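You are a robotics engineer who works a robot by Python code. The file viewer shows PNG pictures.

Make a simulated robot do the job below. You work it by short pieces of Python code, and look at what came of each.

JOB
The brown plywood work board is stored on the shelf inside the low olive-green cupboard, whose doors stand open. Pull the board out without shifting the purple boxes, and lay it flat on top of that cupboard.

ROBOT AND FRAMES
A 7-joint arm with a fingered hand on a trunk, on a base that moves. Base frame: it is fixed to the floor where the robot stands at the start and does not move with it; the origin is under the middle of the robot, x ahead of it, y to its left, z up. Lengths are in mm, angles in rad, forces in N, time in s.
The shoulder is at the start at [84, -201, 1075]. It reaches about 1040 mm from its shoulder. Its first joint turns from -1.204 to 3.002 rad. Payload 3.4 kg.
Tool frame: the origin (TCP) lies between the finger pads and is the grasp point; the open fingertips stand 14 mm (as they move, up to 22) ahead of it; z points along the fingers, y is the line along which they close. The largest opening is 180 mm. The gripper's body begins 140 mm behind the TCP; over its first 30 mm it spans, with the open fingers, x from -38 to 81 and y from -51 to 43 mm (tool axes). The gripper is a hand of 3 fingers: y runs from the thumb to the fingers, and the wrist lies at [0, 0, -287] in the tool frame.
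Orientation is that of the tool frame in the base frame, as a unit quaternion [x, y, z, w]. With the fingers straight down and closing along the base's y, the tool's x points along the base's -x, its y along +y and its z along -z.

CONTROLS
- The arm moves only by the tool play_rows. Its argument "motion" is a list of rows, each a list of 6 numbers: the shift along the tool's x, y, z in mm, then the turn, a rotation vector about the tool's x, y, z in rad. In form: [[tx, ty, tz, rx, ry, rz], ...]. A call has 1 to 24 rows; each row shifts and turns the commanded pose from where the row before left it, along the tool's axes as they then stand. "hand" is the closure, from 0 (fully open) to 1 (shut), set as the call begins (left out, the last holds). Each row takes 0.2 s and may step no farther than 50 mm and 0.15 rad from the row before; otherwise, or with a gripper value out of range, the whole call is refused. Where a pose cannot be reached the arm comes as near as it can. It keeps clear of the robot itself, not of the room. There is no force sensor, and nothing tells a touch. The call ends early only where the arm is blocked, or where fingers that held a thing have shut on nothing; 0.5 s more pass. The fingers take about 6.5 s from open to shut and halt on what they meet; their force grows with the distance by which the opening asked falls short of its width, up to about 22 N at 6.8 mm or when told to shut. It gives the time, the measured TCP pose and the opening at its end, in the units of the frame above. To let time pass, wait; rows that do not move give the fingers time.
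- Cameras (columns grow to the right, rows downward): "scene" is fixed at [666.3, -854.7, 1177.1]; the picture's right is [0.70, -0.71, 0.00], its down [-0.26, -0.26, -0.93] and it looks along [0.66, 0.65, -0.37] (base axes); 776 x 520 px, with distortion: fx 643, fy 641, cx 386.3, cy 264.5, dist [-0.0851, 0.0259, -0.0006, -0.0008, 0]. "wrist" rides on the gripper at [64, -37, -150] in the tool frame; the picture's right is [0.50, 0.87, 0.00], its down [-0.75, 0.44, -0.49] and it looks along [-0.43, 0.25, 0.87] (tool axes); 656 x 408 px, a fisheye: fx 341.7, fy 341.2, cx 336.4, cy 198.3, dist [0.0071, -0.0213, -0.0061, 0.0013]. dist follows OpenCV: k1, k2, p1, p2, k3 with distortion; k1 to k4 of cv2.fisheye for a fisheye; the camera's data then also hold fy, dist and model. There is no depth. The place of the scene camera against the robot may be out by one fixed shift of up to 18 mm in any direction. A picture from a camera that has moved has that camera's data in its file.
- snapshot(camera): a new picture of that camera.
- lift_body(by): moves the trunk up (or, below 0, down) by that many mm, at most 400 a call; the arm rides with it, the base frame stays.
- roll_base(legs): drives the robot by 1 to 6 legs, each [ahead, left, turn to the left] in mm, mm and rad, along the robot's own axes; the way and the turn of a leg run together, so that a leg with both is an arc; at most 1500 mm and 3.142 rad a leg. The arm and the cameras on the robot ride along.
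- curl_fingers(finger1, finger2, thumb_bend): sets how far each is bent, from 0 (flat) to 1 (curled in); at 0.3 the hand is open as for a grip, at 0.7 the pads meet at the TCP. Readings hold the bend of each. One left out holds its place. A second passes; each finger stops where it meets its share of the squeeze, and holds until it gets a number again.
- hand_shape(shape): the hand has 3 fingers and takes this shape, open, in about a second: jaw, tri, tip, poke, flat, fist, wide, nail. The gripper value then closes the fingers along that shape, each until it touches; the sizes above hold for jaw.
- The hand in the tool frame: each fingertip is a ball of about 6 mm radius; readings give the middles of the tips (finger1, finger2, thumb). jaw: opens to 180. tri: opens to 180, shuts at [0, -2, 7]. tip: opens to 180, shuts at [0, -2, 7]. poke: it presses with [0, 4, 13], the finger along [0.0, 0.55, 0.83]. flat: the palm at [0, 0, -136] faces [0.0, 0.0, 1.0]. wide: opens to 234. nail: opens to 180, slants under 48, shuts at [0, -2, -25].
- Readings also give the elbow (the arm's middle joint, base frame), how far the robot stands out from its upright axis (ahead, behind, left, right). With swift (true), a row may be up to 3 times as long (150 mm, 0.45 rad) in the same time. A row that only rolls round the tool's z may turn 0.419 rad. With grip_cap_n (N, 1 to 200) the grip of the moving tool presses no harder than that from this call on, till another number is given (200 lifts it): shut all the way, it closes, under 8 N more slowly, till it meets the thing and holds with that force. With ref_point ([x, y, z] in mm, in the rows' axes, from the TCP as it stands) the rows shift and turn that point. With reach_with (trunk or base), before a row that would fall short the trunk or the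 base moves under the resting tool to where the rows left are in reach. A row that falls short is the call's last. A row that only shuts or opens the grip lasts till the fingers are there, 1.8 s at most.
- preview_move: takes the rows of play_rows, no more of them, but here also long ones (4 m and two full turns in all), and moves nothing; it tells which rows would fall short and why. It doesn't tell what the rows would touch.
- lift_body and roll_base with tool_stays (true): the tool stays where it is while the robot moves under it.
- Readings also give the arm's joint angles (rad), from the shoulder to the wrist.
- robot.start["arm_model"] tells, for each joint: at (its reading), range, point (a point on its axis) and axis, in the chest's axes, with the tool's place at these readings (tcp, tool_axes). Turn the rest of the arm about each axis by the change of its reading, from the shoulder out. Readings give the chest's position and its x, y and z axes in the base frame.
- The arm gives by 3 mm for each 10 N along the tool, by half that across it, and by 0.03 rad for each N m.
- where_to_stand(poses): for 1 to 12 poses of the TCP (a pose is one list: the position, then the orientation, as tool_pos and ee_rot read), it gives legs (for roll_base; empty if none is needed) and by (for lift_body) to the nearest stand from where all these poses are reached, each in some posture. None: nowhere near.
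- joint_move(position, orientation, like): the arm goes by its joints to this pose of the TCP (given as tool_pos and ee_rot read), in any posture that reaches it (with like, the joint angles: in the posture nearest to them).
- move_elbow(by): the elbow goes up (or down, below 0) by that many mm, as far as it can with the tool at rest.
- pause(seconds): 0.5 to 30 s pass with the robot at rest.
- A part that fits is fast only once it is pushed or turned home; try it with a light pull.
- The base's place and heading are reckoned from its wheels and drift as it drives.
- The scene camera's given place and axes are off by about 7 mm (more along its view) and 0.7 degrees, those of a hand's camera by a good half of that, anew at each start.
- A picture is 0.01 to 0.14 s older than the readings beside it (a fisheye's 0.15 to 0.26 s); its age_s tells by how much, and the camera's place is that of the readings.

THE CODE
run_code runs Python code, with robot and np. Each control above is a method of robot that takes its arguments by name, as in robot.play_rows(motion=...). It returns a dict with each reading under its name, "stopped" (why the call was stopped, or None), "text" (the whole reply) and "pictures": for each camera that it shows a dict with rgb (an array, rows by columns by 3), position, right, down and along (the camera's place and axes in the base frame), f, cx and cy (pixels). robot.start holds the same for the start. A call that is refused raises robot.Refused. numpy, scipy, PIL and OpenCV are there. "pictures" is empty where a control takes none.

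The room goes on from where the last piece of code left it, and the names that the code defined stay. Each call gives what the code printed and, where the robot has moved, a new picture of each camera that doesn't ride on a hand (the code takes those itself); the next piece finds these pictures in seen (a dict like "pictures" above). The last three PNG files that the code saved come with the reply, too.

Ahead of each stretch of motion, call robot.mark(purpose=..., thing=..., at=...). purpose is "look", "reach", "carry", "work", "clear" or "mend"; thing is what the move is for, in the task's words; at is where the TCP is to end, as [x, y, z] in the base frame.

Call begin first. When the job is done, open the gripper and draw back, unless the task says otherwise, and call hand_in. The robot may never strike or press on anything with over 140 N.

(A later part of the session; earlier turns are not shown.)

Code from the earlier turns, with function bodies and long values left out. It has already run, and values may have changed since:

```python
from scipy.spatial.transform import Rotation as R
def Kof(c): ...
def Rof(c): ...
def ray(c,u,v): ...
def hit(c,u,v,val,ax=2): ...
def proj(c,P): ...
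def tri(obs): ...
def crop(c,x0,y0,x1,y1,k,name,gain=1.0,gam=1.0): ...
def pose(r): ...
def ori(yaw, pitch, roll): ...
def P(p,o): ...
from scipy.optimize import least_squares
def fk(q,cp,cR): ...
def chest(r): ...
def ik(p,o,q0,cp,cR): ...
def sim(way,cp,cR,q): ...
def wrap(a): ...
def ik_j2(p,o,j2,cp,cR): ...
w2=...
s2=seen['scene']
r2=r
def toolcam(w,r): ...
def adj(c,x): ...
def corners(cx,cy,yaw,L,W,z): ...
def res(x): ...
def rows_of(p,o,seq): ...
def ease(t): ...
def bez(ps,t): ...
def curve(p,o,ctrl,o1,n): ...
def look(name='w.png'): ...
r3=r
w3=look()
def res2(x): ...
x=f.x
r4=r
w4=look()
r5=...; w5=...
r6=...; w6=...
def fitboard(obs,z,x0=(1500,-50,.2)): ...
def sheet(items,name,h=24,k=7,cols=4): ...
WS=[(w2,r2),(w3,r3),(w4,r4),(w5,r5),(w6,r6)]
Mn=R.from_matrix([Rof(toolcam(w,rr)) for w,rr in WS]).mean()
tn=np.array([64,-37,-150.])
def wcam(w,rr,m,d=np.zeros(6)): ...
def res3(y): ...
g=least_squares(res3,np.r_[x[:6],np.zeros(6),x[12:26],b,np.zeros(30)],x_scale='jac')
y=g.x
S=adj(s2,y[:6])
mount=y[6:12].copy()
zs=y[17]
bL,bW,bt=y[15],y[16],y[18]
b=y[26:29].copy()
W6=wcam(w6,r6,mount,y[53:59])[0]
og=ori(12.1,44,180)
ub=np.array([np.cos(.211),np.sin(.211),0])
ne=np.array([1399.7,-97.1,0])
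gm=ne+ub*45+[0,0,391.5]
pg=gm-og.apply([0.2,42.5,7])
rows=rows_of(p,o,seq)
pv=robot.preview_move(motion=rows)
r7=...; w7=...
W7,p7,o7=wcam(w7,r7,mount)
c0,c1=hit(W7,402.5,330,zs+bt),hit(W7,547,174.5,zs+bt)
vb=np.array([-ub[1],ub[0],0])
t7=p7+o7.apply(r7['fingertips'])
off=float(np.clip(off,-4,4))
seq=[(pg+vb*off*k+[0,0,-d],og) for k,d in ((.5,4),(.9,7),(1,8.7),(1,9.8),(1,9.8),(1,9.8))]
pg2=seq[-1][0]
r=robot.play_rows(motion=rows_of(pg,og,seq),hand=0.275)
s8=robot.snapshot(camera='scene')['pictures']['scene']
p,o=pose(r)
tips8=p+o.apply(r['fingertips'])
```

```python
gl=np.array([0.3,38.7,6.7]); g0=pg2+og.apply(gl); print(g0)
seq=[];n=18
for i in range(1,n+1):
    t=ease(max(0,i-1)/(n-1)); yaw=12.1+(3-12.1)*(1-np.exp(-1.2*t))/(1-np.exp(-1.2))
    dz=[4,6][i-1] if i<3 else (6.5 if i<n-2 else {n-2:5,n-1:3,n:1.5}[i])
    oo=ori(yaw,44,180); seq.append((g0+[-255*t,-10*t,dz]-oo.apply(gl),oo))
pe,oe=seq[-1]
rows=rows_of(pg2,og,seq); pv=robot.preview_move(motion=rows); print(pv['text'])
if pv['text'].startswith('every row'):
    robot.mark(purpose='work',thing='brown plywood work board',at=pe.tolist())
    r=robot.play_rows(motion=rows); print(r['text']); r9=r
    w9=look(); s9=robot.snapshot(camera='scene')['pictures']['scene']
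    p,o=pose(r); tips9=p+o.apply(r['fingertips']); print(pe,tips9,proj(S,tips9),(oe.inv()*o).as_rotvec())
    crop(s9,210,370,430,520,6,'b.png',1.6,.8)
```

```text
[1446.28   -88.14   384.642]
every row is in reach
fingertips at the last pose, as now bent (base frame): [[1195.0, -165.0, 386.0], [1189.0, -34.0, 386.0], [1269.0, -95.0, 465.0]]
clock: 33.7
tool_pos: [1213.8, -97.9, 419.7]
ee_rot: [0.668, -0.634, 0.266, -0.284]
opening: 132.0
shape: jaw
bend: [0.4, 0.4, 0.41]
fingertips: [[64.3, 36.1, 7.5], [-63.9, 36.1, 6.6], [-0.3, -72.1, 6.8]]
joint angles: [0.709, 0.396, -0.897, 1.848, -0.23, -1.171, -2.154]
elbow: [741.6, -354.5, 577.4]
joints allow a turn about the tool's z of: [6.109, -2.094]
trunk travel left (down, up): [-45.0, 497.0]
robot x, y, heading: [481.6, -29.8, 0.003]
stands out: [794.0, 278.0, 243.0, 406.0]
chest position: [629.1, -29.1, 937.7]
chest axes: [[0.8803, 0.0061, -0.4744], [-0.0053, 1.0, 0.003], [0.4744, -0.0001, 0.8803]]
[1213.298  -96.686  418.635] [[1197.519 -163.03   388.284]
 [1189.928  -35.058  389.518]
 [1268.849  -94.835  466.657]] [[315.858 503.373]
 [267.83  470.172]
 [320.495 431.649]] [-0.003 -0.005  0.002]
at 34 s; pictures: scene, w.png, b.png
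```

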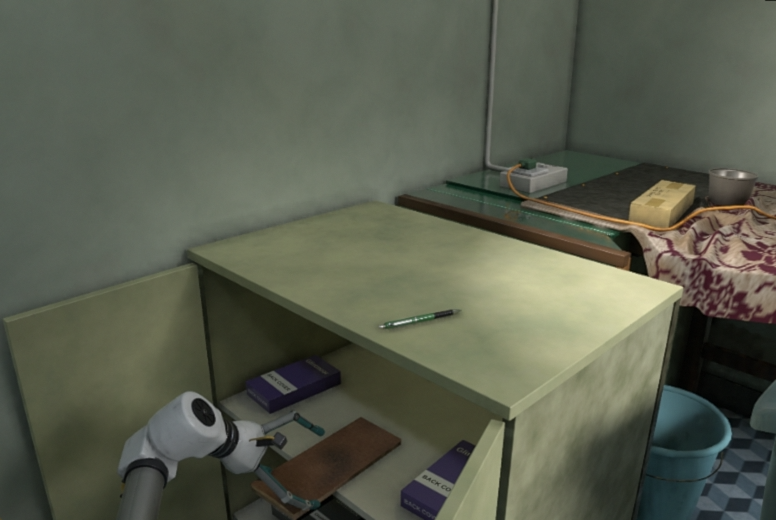

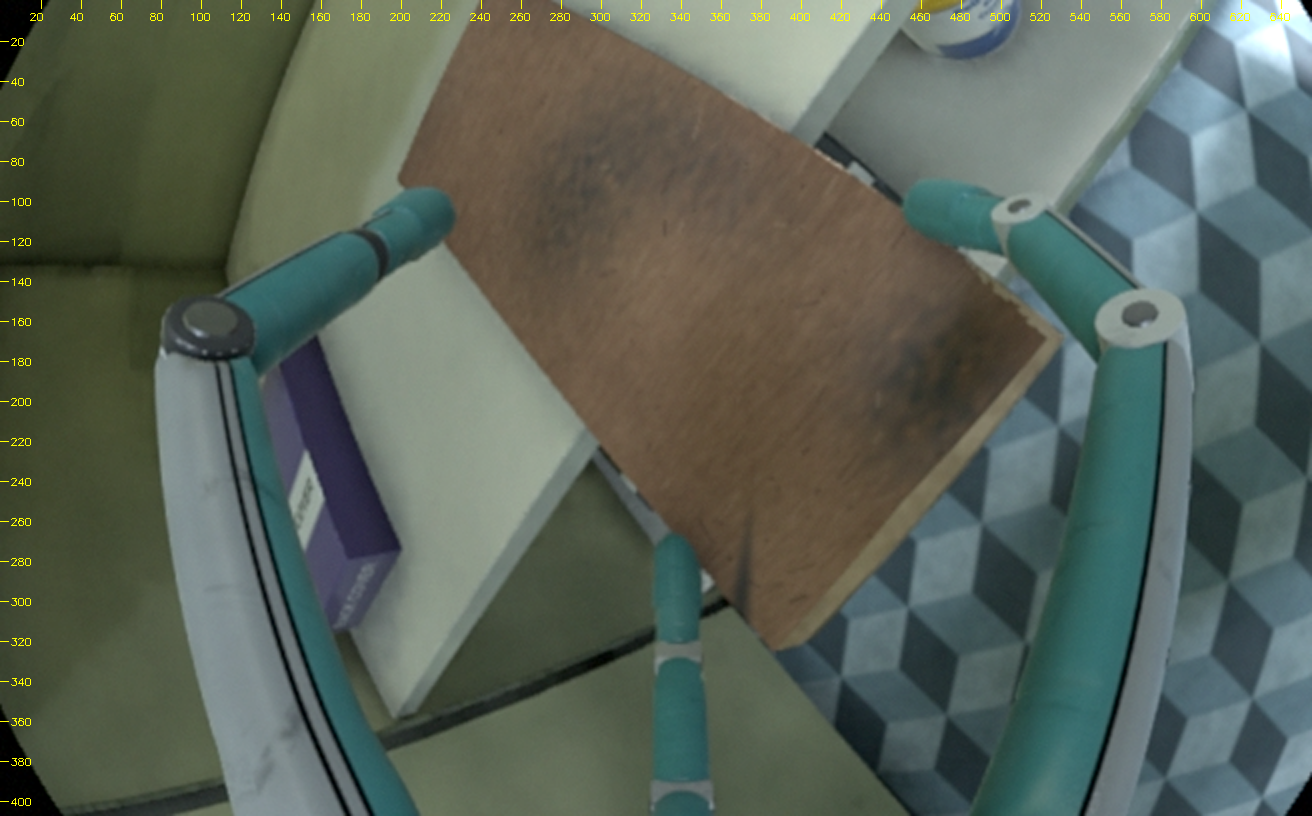

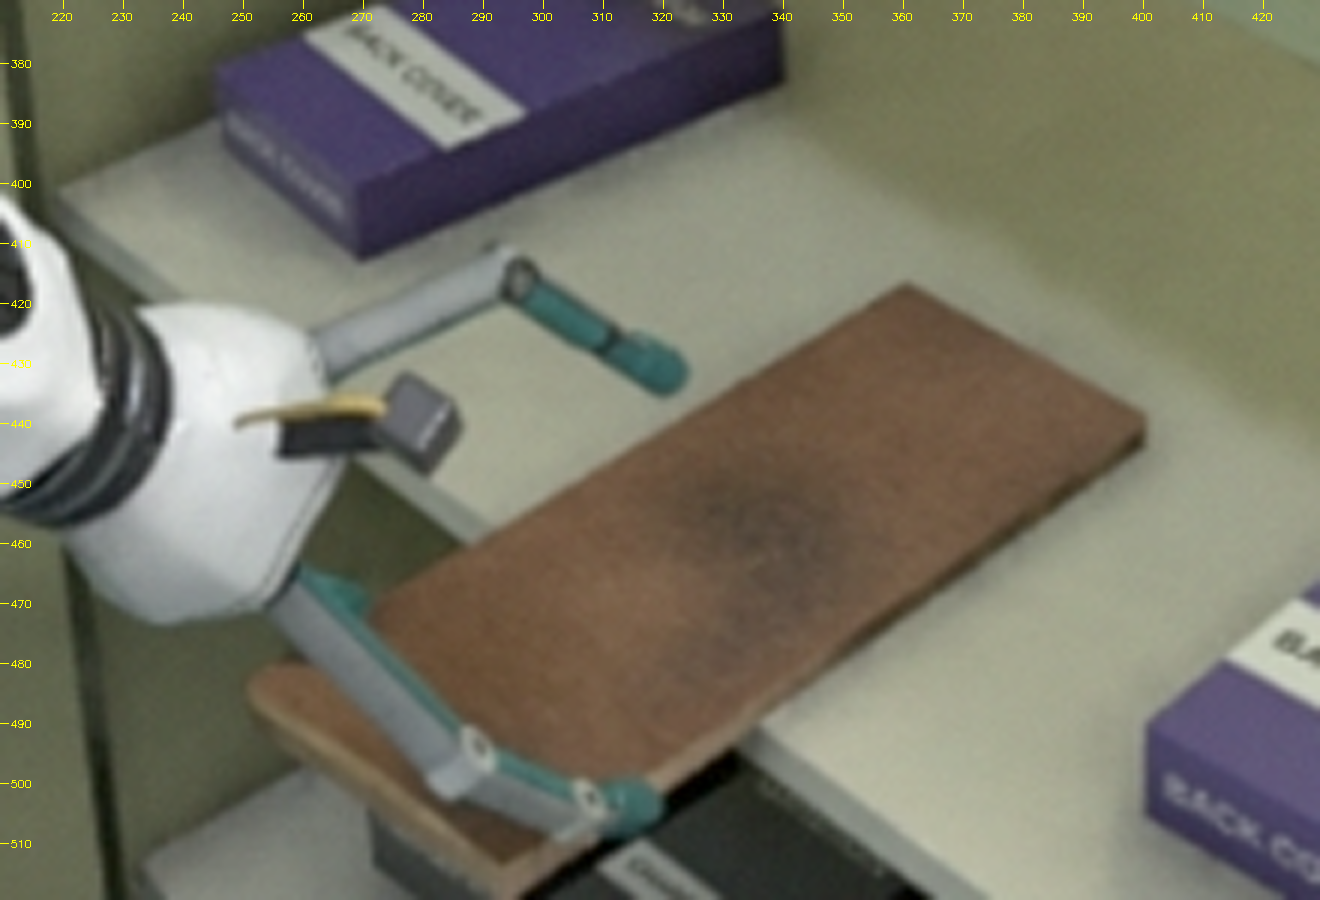

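```python
W9,p9,o9=wcam(w9,r9,mount)
b9,e=fitboard([(S,2,(401,438.5)),(S,3,(360.5,416)),(S,0,(249,483.5)),(W9,0,(388,327)),(W9,1,(531,167.5)),(W9,3,(198.5,89))],zs+bt,(1290,-90,.05)); print(b9,e,corners(*b9,bL,bW,zs+bt))
print('near corner',tri([(S,249,483.5),(W9,388,327)]),'far',tri([(S,360.5,416),(W9,198.5,89)]))
print('edge',hit(W9,292,214,zs),hit(W9,395,65,zs),hit(S,293,457.5,zs),hit(S,337,491.5,zs))
tc=dict(w9); tc['position']=tn+mount[:3]; tc['right'],tc['down'],tc['along']=(R.from_rotvec(mount[3:])*Mn).as_matrix().T
FG={}
for rr,d,pp in ((96,(157,110),(113,168)),(86,(168,116),(102,168)),(72,(185,128),(105,168)),(39,(235,147),(137,171))):
    FG[rr]=np.r_[hit(tc,*d,0,0)[1:],hit(tc,*pp,0,0)[1:]]*[-1,1,-1,1]; print(rr,FG[rr])
FG[6]=np.array([21,-16,52,-57.])
ks=sorted(FG)
def fingers(rr):
    v=[np.interp(rr,ks,[FG[k][i] for k in ks]) for i in range(4)]
    pr=np.array([[rr,7,7.5],[v[0],v[1],8],[v[2],v[3],10.5],[27,-145,10]])
    pr=np.vstack([np.linspace(a,c,12) for a,c in zip(pr,pr[1:])])
    return [np.c_[pr[:,0]*np.cos(a),pr[:,0]*np.sin(a),pr[:,1],pr[:,2]] for a in np.radians([30,150,-90])]
def boxd(Pn,c,yaw,h):
    q=np.abs(R.from_euler('z',-yaw).apply(Pn-c))-h; return np.linalg.norm(np.maximum(q,0),axis=1)+np.minimum(q.max(1),0)
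def clear(p,o,rr,box): return [round(float((boxd(p+o.apply(F[:,:3]),*box)-F[:,3]).min()),1) for F in fingers(rr)]
bb=(np.r_[b9[:2],zs+bt/2+1],b9[2],np.array([bL,bW,bt])/2); sh=(np.array([1504,-100,zs-9]),0,np.array([250,400,9]))
u9=np.array([np.cos(b9[2]),np.sin(b9[2]),0]); yw=np.degrees(b9[2])
op=ori(yw,-4,180); pin=bb[0]+u9*(1237-b9[0]); pp_=pin-op.apply([0,-3.4,7]); print('pinch',pin,pp_)
pre=pp_-u9*22+[0,0,3]
seq=[(pe,oe)]*2+curve(pe,oe,[pe-u9*42+[0,0,2],pe-u9*50+[0,0,-30],pre],op,16)
for i,(a,c) in enumerate(seq):
    rr=min(84,72+14*.2*(i+1)); print(i,a.round(),clear(a,c,rr,bb),clear(a,c,rr,sh))
for rr in (84,70,55,40,25,14): print(rr,clear(pp_,op,rr,bb),clear(pp_,op,rr,sh))
print(robot.preview_move(motion=rows_of(pe,oe,seq+[(pp_,op)]))['text'])
```

```text
[1292.269  -92.04     0.052] [ 2.195  1.191 -0.427  0.649  0.912  0.611  1.53  -1.427 -1.082  1.271
  0.104  1.103] [[1146.191  -40.686  386.194]
 [1152.325 -158.31   386.194]
 [1438.346 -143.394  386.194]
 [1432.212  -25.77   386.194]]
near corner (array([1145.994,  -38.559,  386.062]), [np.float64(0.4134341298967304), np.float64(0.4134341298966608)]) far (array([1433.083,  -26.284,  386.905]), [np.float64(0.6117118235343587), np.float64(0.611711823534369)])
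edge [1252.998  -26.255  377.651] [1251.994 -154.126  377.651] [1254.926  -25.638  377.651] [1251.383 -156.565  377.651]
96 [ 87.579 -23.823  77.82  -72.246]
86 [ 81.624 -24.278  80.418 -74.806]
72 [ 71.738 -27.202  79.711 -74.112]
39 [ 49.746 -22.365  71.245 -67.87 ]
pinch [1237.075  -94.919  382.923] [1230.338  -95.27   379.043]
0 [1213.  -97.  419.] [-1.1, -2.1, 72.9] [51.5, 58.2, 82.4]
1 [1213.  -97.  419.] [1.2, 0.1, 74.9] [52.1, 59.1, 84.4]
2 [1210.  -97.  419.] [3.3, 2.3, 78.5] [55.5, 62.8, 88.0]
3 [1205.  -97.  419.] [5.3, 4.2, 82.5] [59.8, 67.3, 92.1]
4 [1199.  -97.  418.] [5.5, 4.4, 85.1] [63.9, 71.5, 94.7]
5 [1193.  -98.  417.] [4.9, 3.9, 86.7] [67.7, 75.3, 96.5]
6 [1188.  -98.  414.] [4.1, 3.0, 87.6] [70.9, 78.5, 98.4]
7 [1183.  -98.  411.] [3.9, 2.9, 87.7] [72.9, 80.5, 100.3]
8 [1180.  -98.  408.] [4.2, 3.2, 86.9] [73.4, 81.0, 101.8]
9 [1178.  -98.  404.] [5.7, 4.9, 85.4] [72.2, 79.8, 102.7]
10 [1178.  -98.  399.] [8.6, 8.1, 83.4] [69.3, 76.9, 102.8]
11 [1180.  -98.  395.] [12.6, 12.2, 81.0] [64.9, 72.4, 102.3]
12 [1184.  -98.  391.] [16.6, 16.4, 78.7] [59.2, 66.7, 101.0]
13 [1188.  -98.  388.] [20.6, 20.5, 75.0] [52.7, 60.1, 99.1]
14 [1194.  -97.  386.] [24.4, 24.3, 71.2] [45.9, 53.1, 97.0]
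15 [1200.  -97.  384.] [27.7, 27.6, 65.4] [39.3, 46.4, 94.9]
16 [1205.  -97.  383.] [30.5, 30.5, 60.0] [33.7, 40.6, 93.0]
17 [1208.  -96.  382.] [31.8, 31.8, 56.0] [29.7, 36.4, 91.7]
84 [29.9, 29.9, 39.4] [16.7, 20.7, 81.1]
70 [26.6, 26.6, 38.7] [11.2, 15.5, 67.4]
55 [19.1, 19.1, 36.1] [6.9, 11.3, 52.8]
40 [11.6, 11.6, 24.7] [6.0, 9.6, 38.6]
25 [4.1, 4.1, 9.8] [7.2, 9.4, 25.0]
14 [-1.4, -1.4, -1.2] [8.1, 9.3, 16.2]
every row is in reach
fingertips at the last pose, as now bent (base frame): [[1244.0, -160.0, 343.0], [1238.0, -32.0, 343.0], [1233.0, -96.0, 451.0]]
at 34 s; pictures: scene
```

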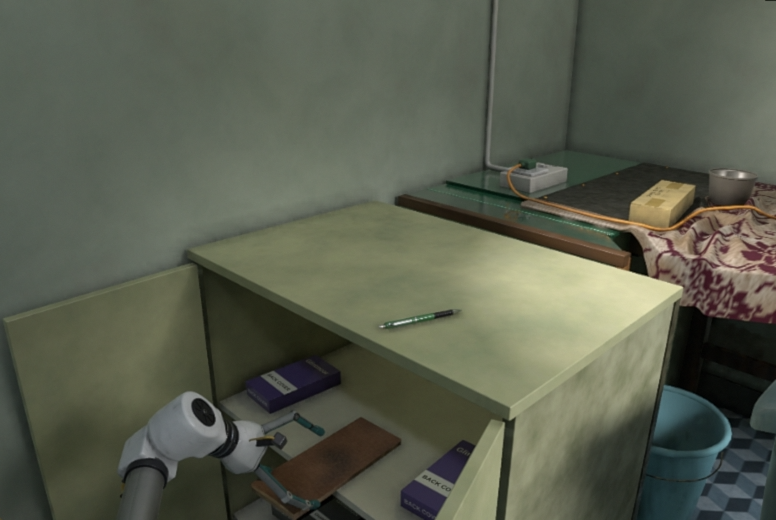

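```python
pin[2]=zs+bt/2+.7; pp_=pin-op.apply([0,-3.4,7])+[0,1,0]; pre=pp_-u9*25+[0,0,2]
seq=[(pe,oe)]*3+curve(pe,oe,[pe-u9*42+[0,1,2],pe-u9*50+[0,1,-30],pre],op,15)
robot.mark(purpose='reach',thing='brown plywood work board',at=pp_.tolist())
r=robot.play_rows(motion=rows_of(pe,oe,seq),hand=0.08); print(r['text']); r10=r
w10=look(); s10=robot.snapshot(camera='scene')['pictures']['scene']
p,o=pose(r); tips=p+o.apply(r['fingertips']); print(pre,tips,proj(S,tips),(op.inv()*o).as_rotvec())
crop(s10,210,370,430,520,6,'b.png',1.6,.8)
```

```text
clock: 39.1
tool_pos: [1206.0, -97.5, 380.3]
ee_rot: [-0.495, 0.471, -0.504, 0.529]
opening: 165.8
shape: jaw
bend: [0.33, 0.33, 0.33]
fingertips: [[76.9, 43.8, 7.5], [-77.7, 45.2, 7.2], [0.3, -88.8, 7.3]]
joint angles: [0.648, 0.335, -0.979, 1.061, -1.868, -0.967, -0.653]
elbow: [718.5, -328.4, 565.7]
joints allow a turn about the tool's z of: [3.665, -2.443]
trunk travel left (down, up): [-45.0, 497.0]
robot x, y, heading: [481.6, -29.8, 0.003]
stands out: [743.0, 278.0, 243.0, 391.0]
chest position: [628.9, -29.1, 937.7]
chest axes: [[0.8804, 0.0062, -0.4742], [-0.0053, 1.0, 0.0031], [0.4742, -0.0002, 0.8804]]
[1205.372  -95.572  380.743] [[1220.17  -173.825  337.15 ]
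 [1212.394  -19.422  335.634]
 [1207.349  -97.677  469.39 ]] [[330.685 522.628]
 [274.361 483.576]
 [294.479 445.752]] [-0.003  0.003 -0.001]
at 39 s; pictures: scene, w.png, b.png
```

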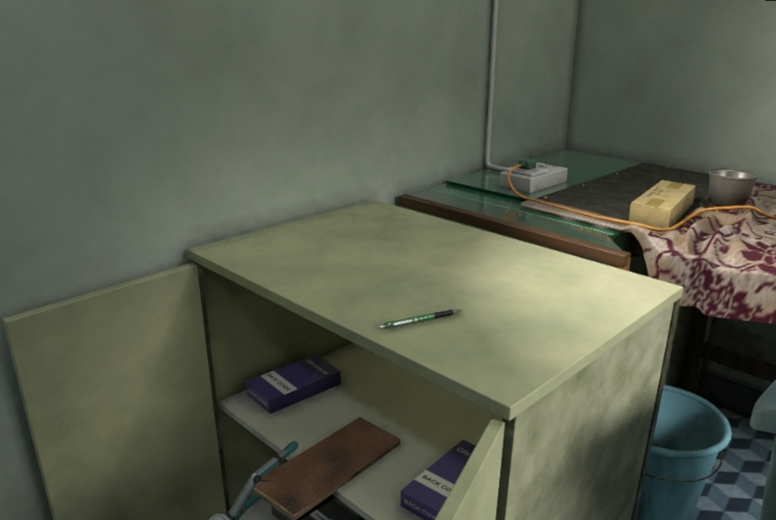

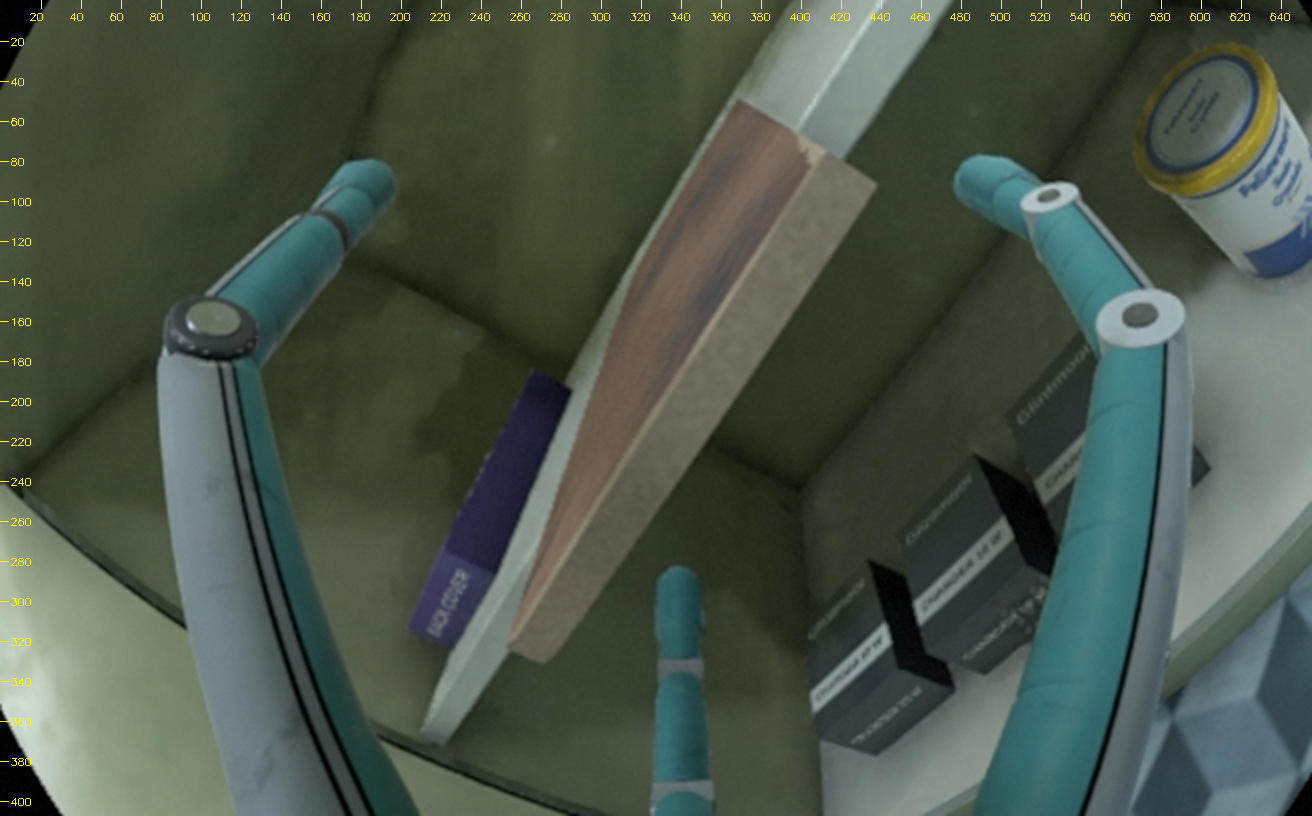

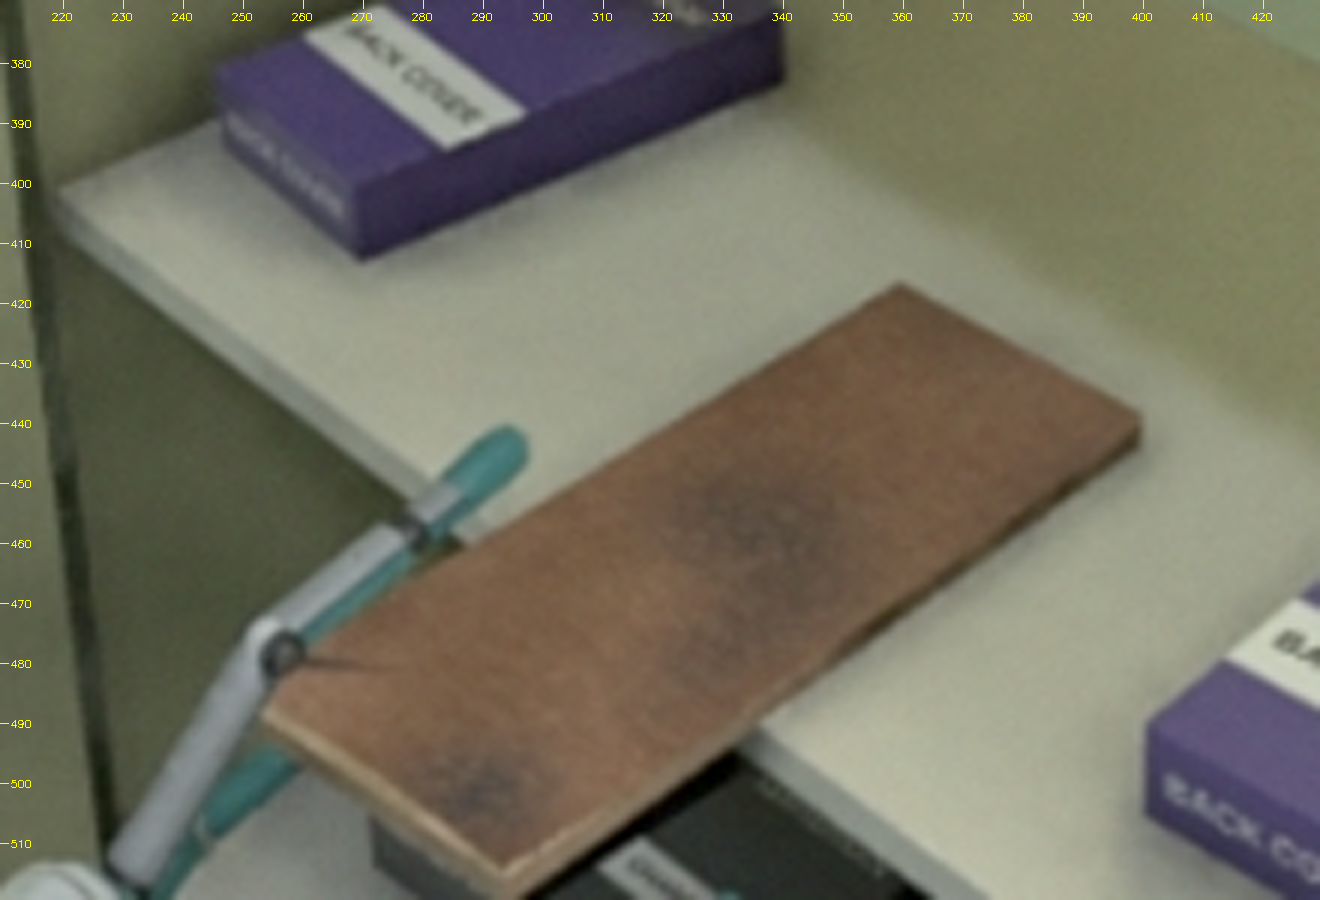

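```python
W10,p10,o10=wcam(w10,r10,mount)
cs=[hit(W10,412,73,1151,0),hit(W10,439,91,1151,0),hit(W10,253,324,1145,0),hit(W10,272,331,1145,0)]
print(cs,p10,pre); zc=np.mean([c[2] for c in cs]); yc=np.mean([c[1] for c in cs]); print(zc,yc,pin)
if abs(zc-pin[2])<3:
    pp_=pp_+[0,0,.6*(zc-pin[2])+.5]
    seq=curve(pre,op,[pp_],op,12)+[(pp_,op)]*12
    robot.mark(purpose='reach',thing='brown plywood work board',at=pp_.tolist())
    r=robot.play_rows(motion=rows_of(pre,op,seq),hand=1.0); print(r['text']); r11=r
    w11=look(); s11=robot.snapshot(camera='scene')['pictures']['scene']
    p,o=pose(r); tips=p+o.apply(r['fingertips']); print(pp_,tips,proj(S,tips),(op.inv()*o).as_rotvec())
    crop(s11,210,370,430,520,6,'b.png',1.6,.8)
```

```text
[array([1151.   , -161.289,  388.873]), array([1151.   , -161.269,  379.535]), array([1145.   ,  -44.687,  387.743]), array([1145.   ,  -45.667,  378.988])] [1206.214  -96.916  380.17 ] [1205.372  -95.572  380.743]
383.78465254348026 -103.22778709995993 [1237.075  -94.919  382.623]
clock: 44.5
tool_pos: [1231.0, -96.1, 378.7]
ee_rot: [-0.495, 0.471, -0.504, 0.529]
opening: 11.1
shape: jaw
bend: [0.68, 0.68, 0.67]
fingertips: [[8.4, 4.8, 7.2], [-8.2, 4.8, 7.2], [-0.6, -15.2, 7.7]]
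joint angles: [0.698, 0.309, -0.981, 0.993, -1.873, -0.948, -0.62]
elbow: [739.7, -319.4, 567.1]
joints allow a turn about the tool's z of: [3.491, -2.443]
trunk travel left (down, up): [-45.0, 497.0]
robot x, y, heading: [481.6, -29.8, 0.003]
stands out: [765.0, 278.0, 243.0, 380.0]
chest position: [628.9, -29.1, 937.7]
chest axes: [[0.8804, 0.0061, -0.4742], [-0.0053, 1.0, 0.003], [0.4742, -0.0001, 0.8804]]
[1230.338  -94.27   379.94 ] [[1238.908 -104.125  374.398]
 [1238.095  -87.545  374.387]
 [1237.627  -95.164  394.381]] [[312.776 482.248]
 [306.667 478.172]
 [308.69  471.559]] [-0.003  0.003 -0.001]
at 44 s; pictures: scene, w.png, b.png
```

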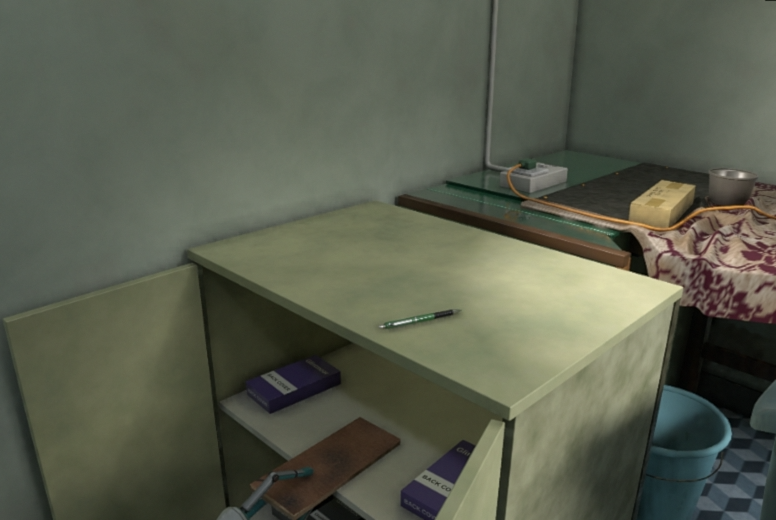

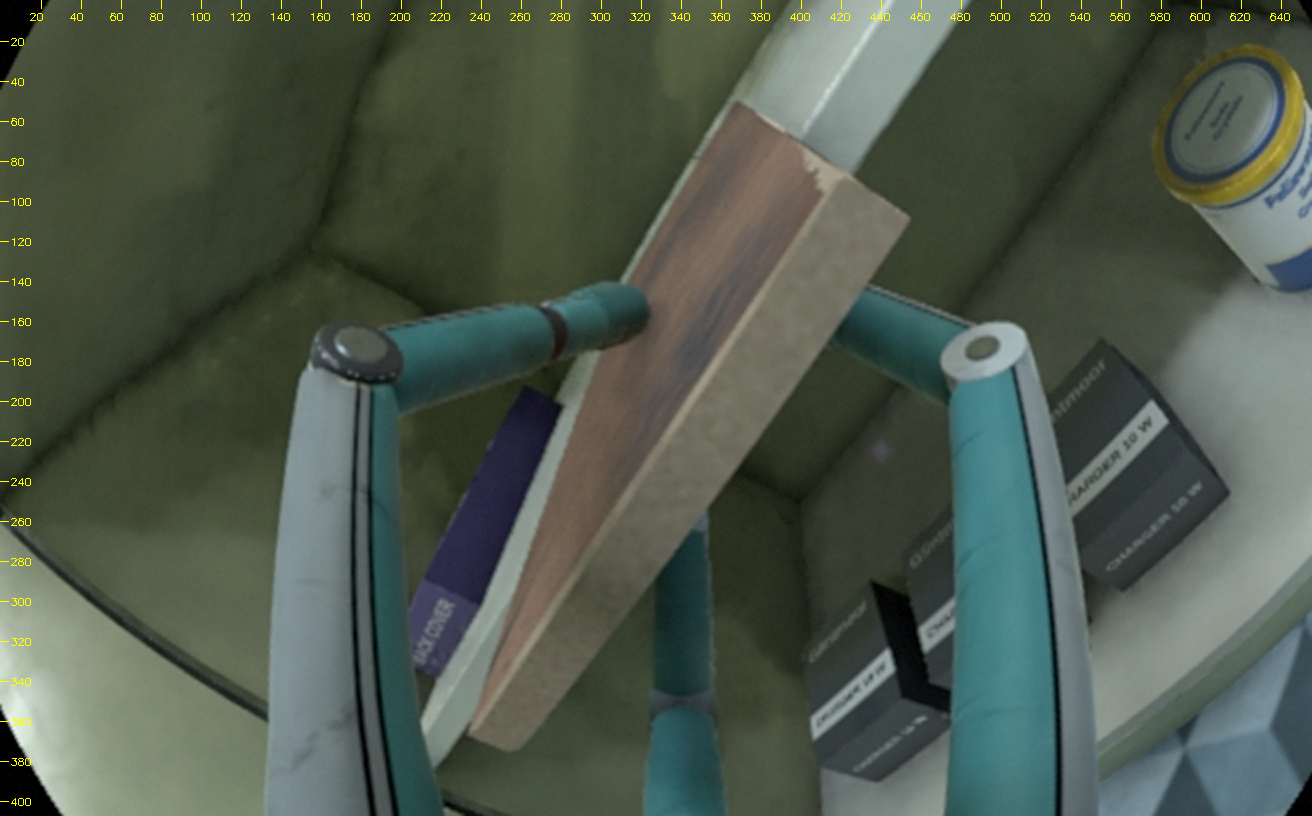

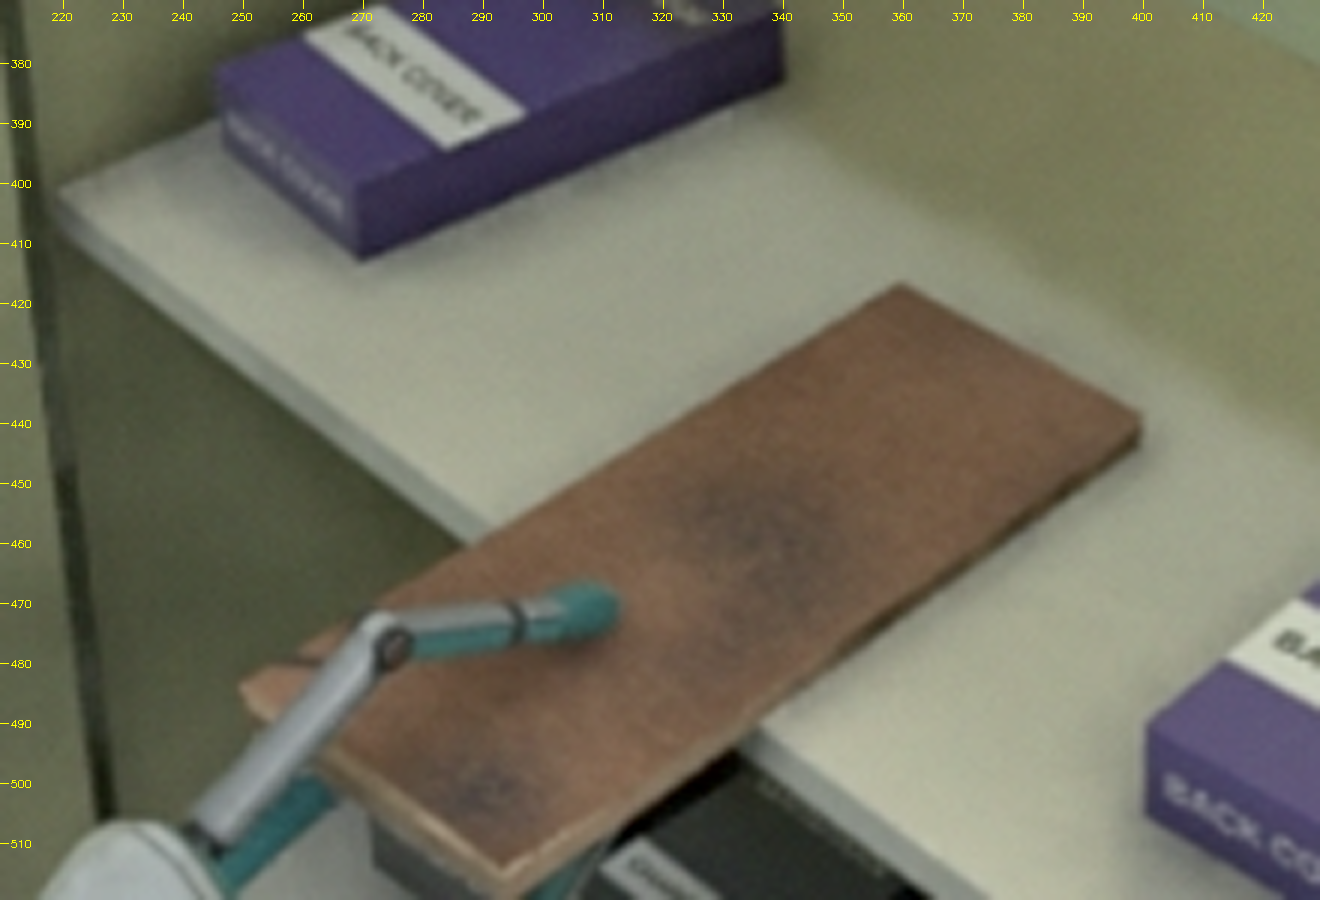

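```python
pl=pp_-u9*18+[0,0,65]
seq=curve(pp_,op,[pp_+[-2,0,20],pl],op,7)
robot.mark(purpose='carry',thing='brown plywood work board',at=[1205,-60,745])
r=robot.play_rows(motion=rows_of(pp_,op,seq)); print(r['text']); r12=r
w12=look(); s12=robot.snapshot(camera='scene')['pictures']['scene']
p,o=pose(r); tips=p+o.apply(r['fingertips']); print(pl,tips,proj(S,tips),(op.inv()*o).as_rotvec())
crop(s12,210,360,430,510,6,'b.png',1.6,.8)
```

```text
clock: 46.4
tool_pos: [1214.0, -97.5, 443.4]
ee_rot: [-0.494, 0.47, -0.503, 0.531]
opening: 9.4
shape: jaw
bend: [0.7, 0.7, 0.66]
fingertips: [[3.7, 3.8, 6.2], [-2.7, 4.3, 6.6], [0.7, -12.1, 6.0]]
joint angles: [0.604, 0.394, -0.916, 1.306, -1.768, -0.881, -0.846]
elbow: [705.1, -350.7, 566.4]
joints allow a turn about the tool's z of: [3.84, -2.618]
trunk travel left (down, up): [-45.0, 497.0]
robot x, y, heading: [481.6, -29.8, 0.003]
stands out: [746.0, 278.0, 243.0, 414.0]
chest position: [629.1, -29.2, 937.7]
chest axes: [[0.8803, 0.0062, -0.4744], [-0.0053, 1.0, 0.0032], [0.4744, -0.0003, 0.8803]]
[1212.363  -95.207  444.94 ] [[1220.635 -100.852  440.036]
 [1220.735  -94.437  439.579]
 [1219.169  -97.959  455.889]] [[302.302 456.84 ]
 [300.082 455.39 ]
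 [300.241 449.19 ]] [0.    0.    0.002]
at 46 s; pictures: scene, w.png, b.png
```

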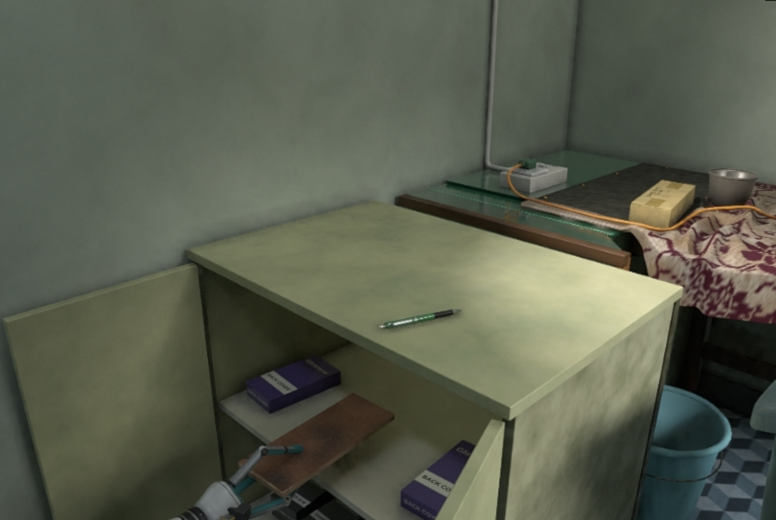

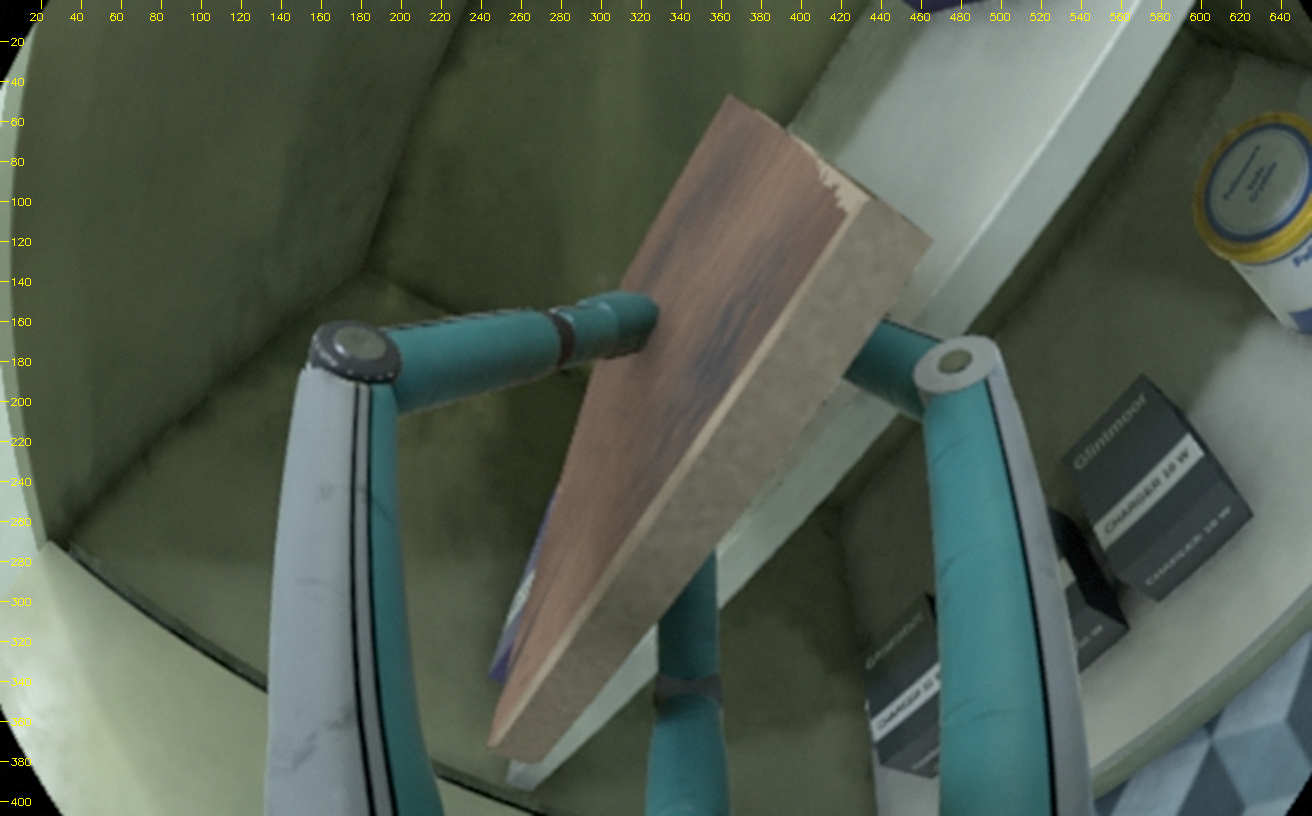

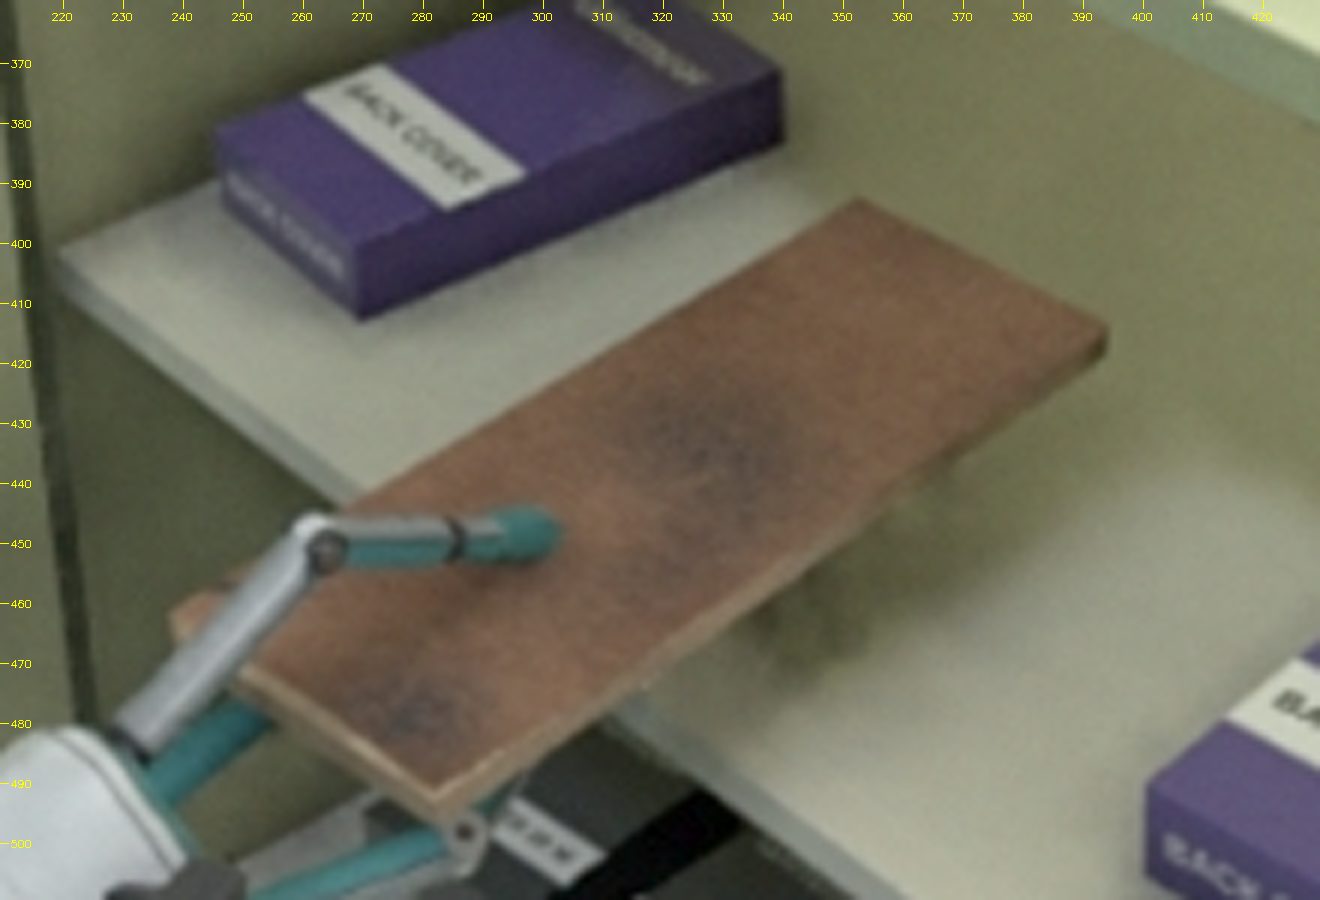

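```python
W2=wcam(w2,r2,mount,y[29:35])[0]; W12=wcam(w12,r12,mount)[0]
print('top corner',tri([(S,186.5,250),(W2,21,306)]),'door hinge top',tri([(S,196,265),(W2,32,298)]))
for zt in (725,730,735): print([hit(S,u,v,zt) for u,v in [(186.5,250),(510,409),(683,287.5),(373,201),(379,326),(461,311)]])
def fit6(obs,x0):
    loc=corners(0,0,0,bL,bW,0)
    def f(z):
        C=z[:3]+R.from_euler('xyz',z[3:]).apply(loc); return np.concatenate([(proj(c,C[i])[0]-uv)/sg for c,i,uv,sg in obs])
    g=least_squares(f,x0,x_scale='jac'); return g.x,g.fun
print(fit6([(S,0,(237,462),1),(S,1,(282,492),1),(S,2,(395,414),1),(S,3,(352.5,392),1),(W12,0,(243,373),3),(W12,1,(437,97),5),(W12,2,(364,46),1.5)],[1275,-92,450,0,0,.05]))
po=np.array([990,-105,585.])
seq=curve(pl,op,[pl+[-110,-6,25],po+[5,0,-70],po],op,14)
rows=rows_of(pl,op,seq); pv=robot.preview_move(motion=rows); print(pv['text'])
if pv['text'].startswith('every row'):
    r=robot.play_rows(motion=rows); print(r['text']); r13=r
    w13=look()
```

```text
top corner (array([1233.161,  261.324,  733.154]), [np.float64(0.8470700471400832), np.float64(0.84707004714024)]) door hinge top (array([1231.831,  226.969,  711.008]), [np.float64(0.5763779191451872), np.float64(0.57637791914555)])
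[array([1242.984,  282.08 ,  725.   ]), array([1235.238, -500.603,  725.   ]), array([1776.714, -506.067,  725.   ]), array([1773.227,  284.419,  725.   ]), array([1280.945, -229.791,  725.   ]), array([1413.296, -284.337,  725.   ])]
[array([1236.352,  269.28 ,  730.   ]), array([1228.693, -504.561,  730.   ]), array([1764.052, -509.963,  730.   ]), array([1760.604,  271.593,  730.   ]), array([1273.884, -236.808,  730.   ]), array([1404.74 , -290.738,  730.   ])]
[array([1229.72,  256.48,  735.  ]), array([1222.149, -508.518,  735.   ]), array([1751.39 , -513.859,  735.   ]), array([1747.982,  258.766,  735.   ]), array([1266.823, -243.825,  735.   ]), array([1396.183, -297.138,  735.   ])]
(array([1271.647,  -93.166,  453.661,   -0.013,   -0.027,    0.062]), array([ 0.908, -0.261,  0.69 ,  0.333,  1.686, -0.714, -0.342, -0.252,
       -0.537,  1.988, -0.42 ,  0.035,  0.575,  0.256]))
every row is in reach
fingertips at the last pose, as now bent (base frame): [[998.0, -110.0, 581.0], [998.0, -103.0, 581.0], [996.0, -106.0, 597.0]]
clock: 50.1
tool_pos: [991.4, -106.1, 585.2]
ee_rot: [-0.495, 0.469, -0.504, 0.53]
opening: 9.4
shape: jaw
bend: [0.7, 0.7, 0.66]
fingertips: [[3.7, 3.8, 6.2], [-2.7, 4.3, 6.6], [0.7, -12.1, 6.0]]
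joint angles: [0.108, 0.621, -0.918, 2.049, -1.768, -1.04, -1.251]
elbow: [540.9, -430.8, 617.6]
joints allow a turn about the tool's z of: [4.189, -2.618]
trunk travel left (down, up): [-45.0, 497.0]
robot x, y, heading: [481.6, -29.8, 0.003]
stands out: [526.0, 278.0, 243.0, 489.0]
chest position: [626.4, -30.5, 938.3]
chest axes: [[0.8809, 0.0064, -0.4732], [-0.0053, 1.0, 0.0036], [0.4732, -0.0007, 0.881]]
at 50 s; pictures: scene, w.png
```

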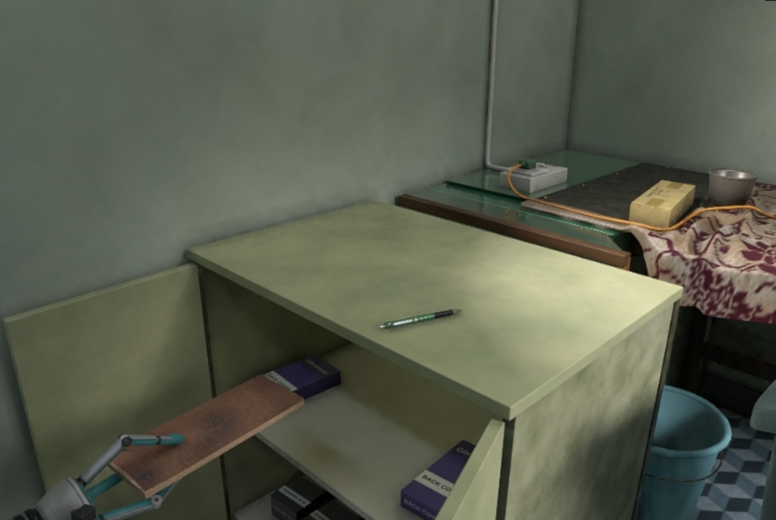

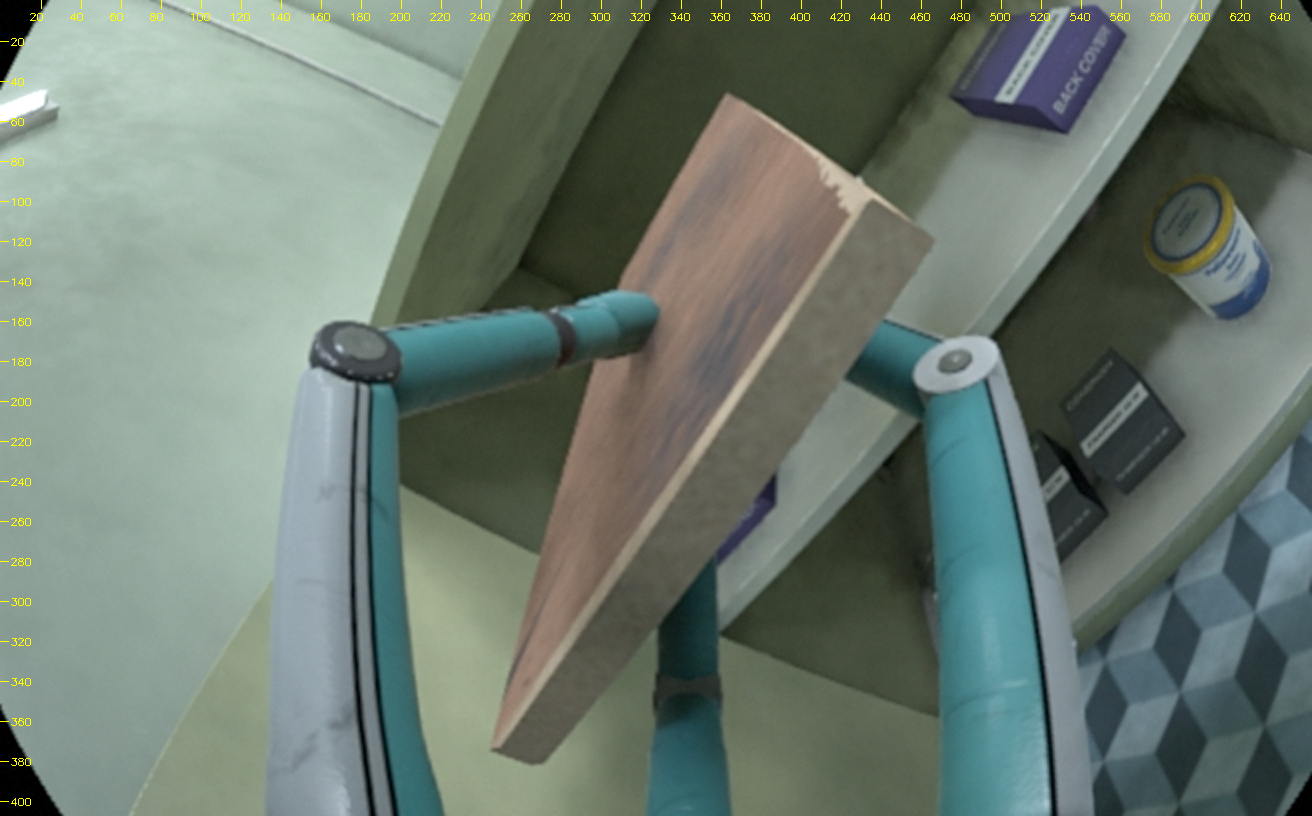

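```python
r=robot.lift_body(by=205); print(r['text']); r14=r
w14=look(); s14=robot.snapshot(camera='scene')['pictures']['scene']
crop(s14,40,240,340,420,5,'b.png',1.3,.8)
```

```text
clock: 53.1
tool_pos: [991.9, -105.6, 790.0]
ee_rot: [-0.496, 0.469, -0.504, 0.529]
opening: 9.4
shape: jaw
bend: [0.7, 0.7, 0.66]
fingertips: [[3.7, 3.8, 6.2], [-2.7, 4.3, 6.6], [0.7, -12.1, 6.0]]
joint angles: [-0.162, 0.464, -0.712, 1.93, -1.695, -0.78, -1.274]
elbow: [467.6, -384.1, 796.2]
trunk travel left (down, up): [-250.0, 292.0]
robot x, y, heading: [481.6, -29.8, 0.003]
stands out: [524.0, 279.0, 243.0, 438.0]
chest position: [522.5, -30.5, 1142.9]
chest axes: [[0.9921, 0.0057, -0.1251], [-0.0053, 1.0, 0.0033], [0.1251, -0.0026, 0.9921]]
at 53 s; pictures: scene, w.png, b.png
```

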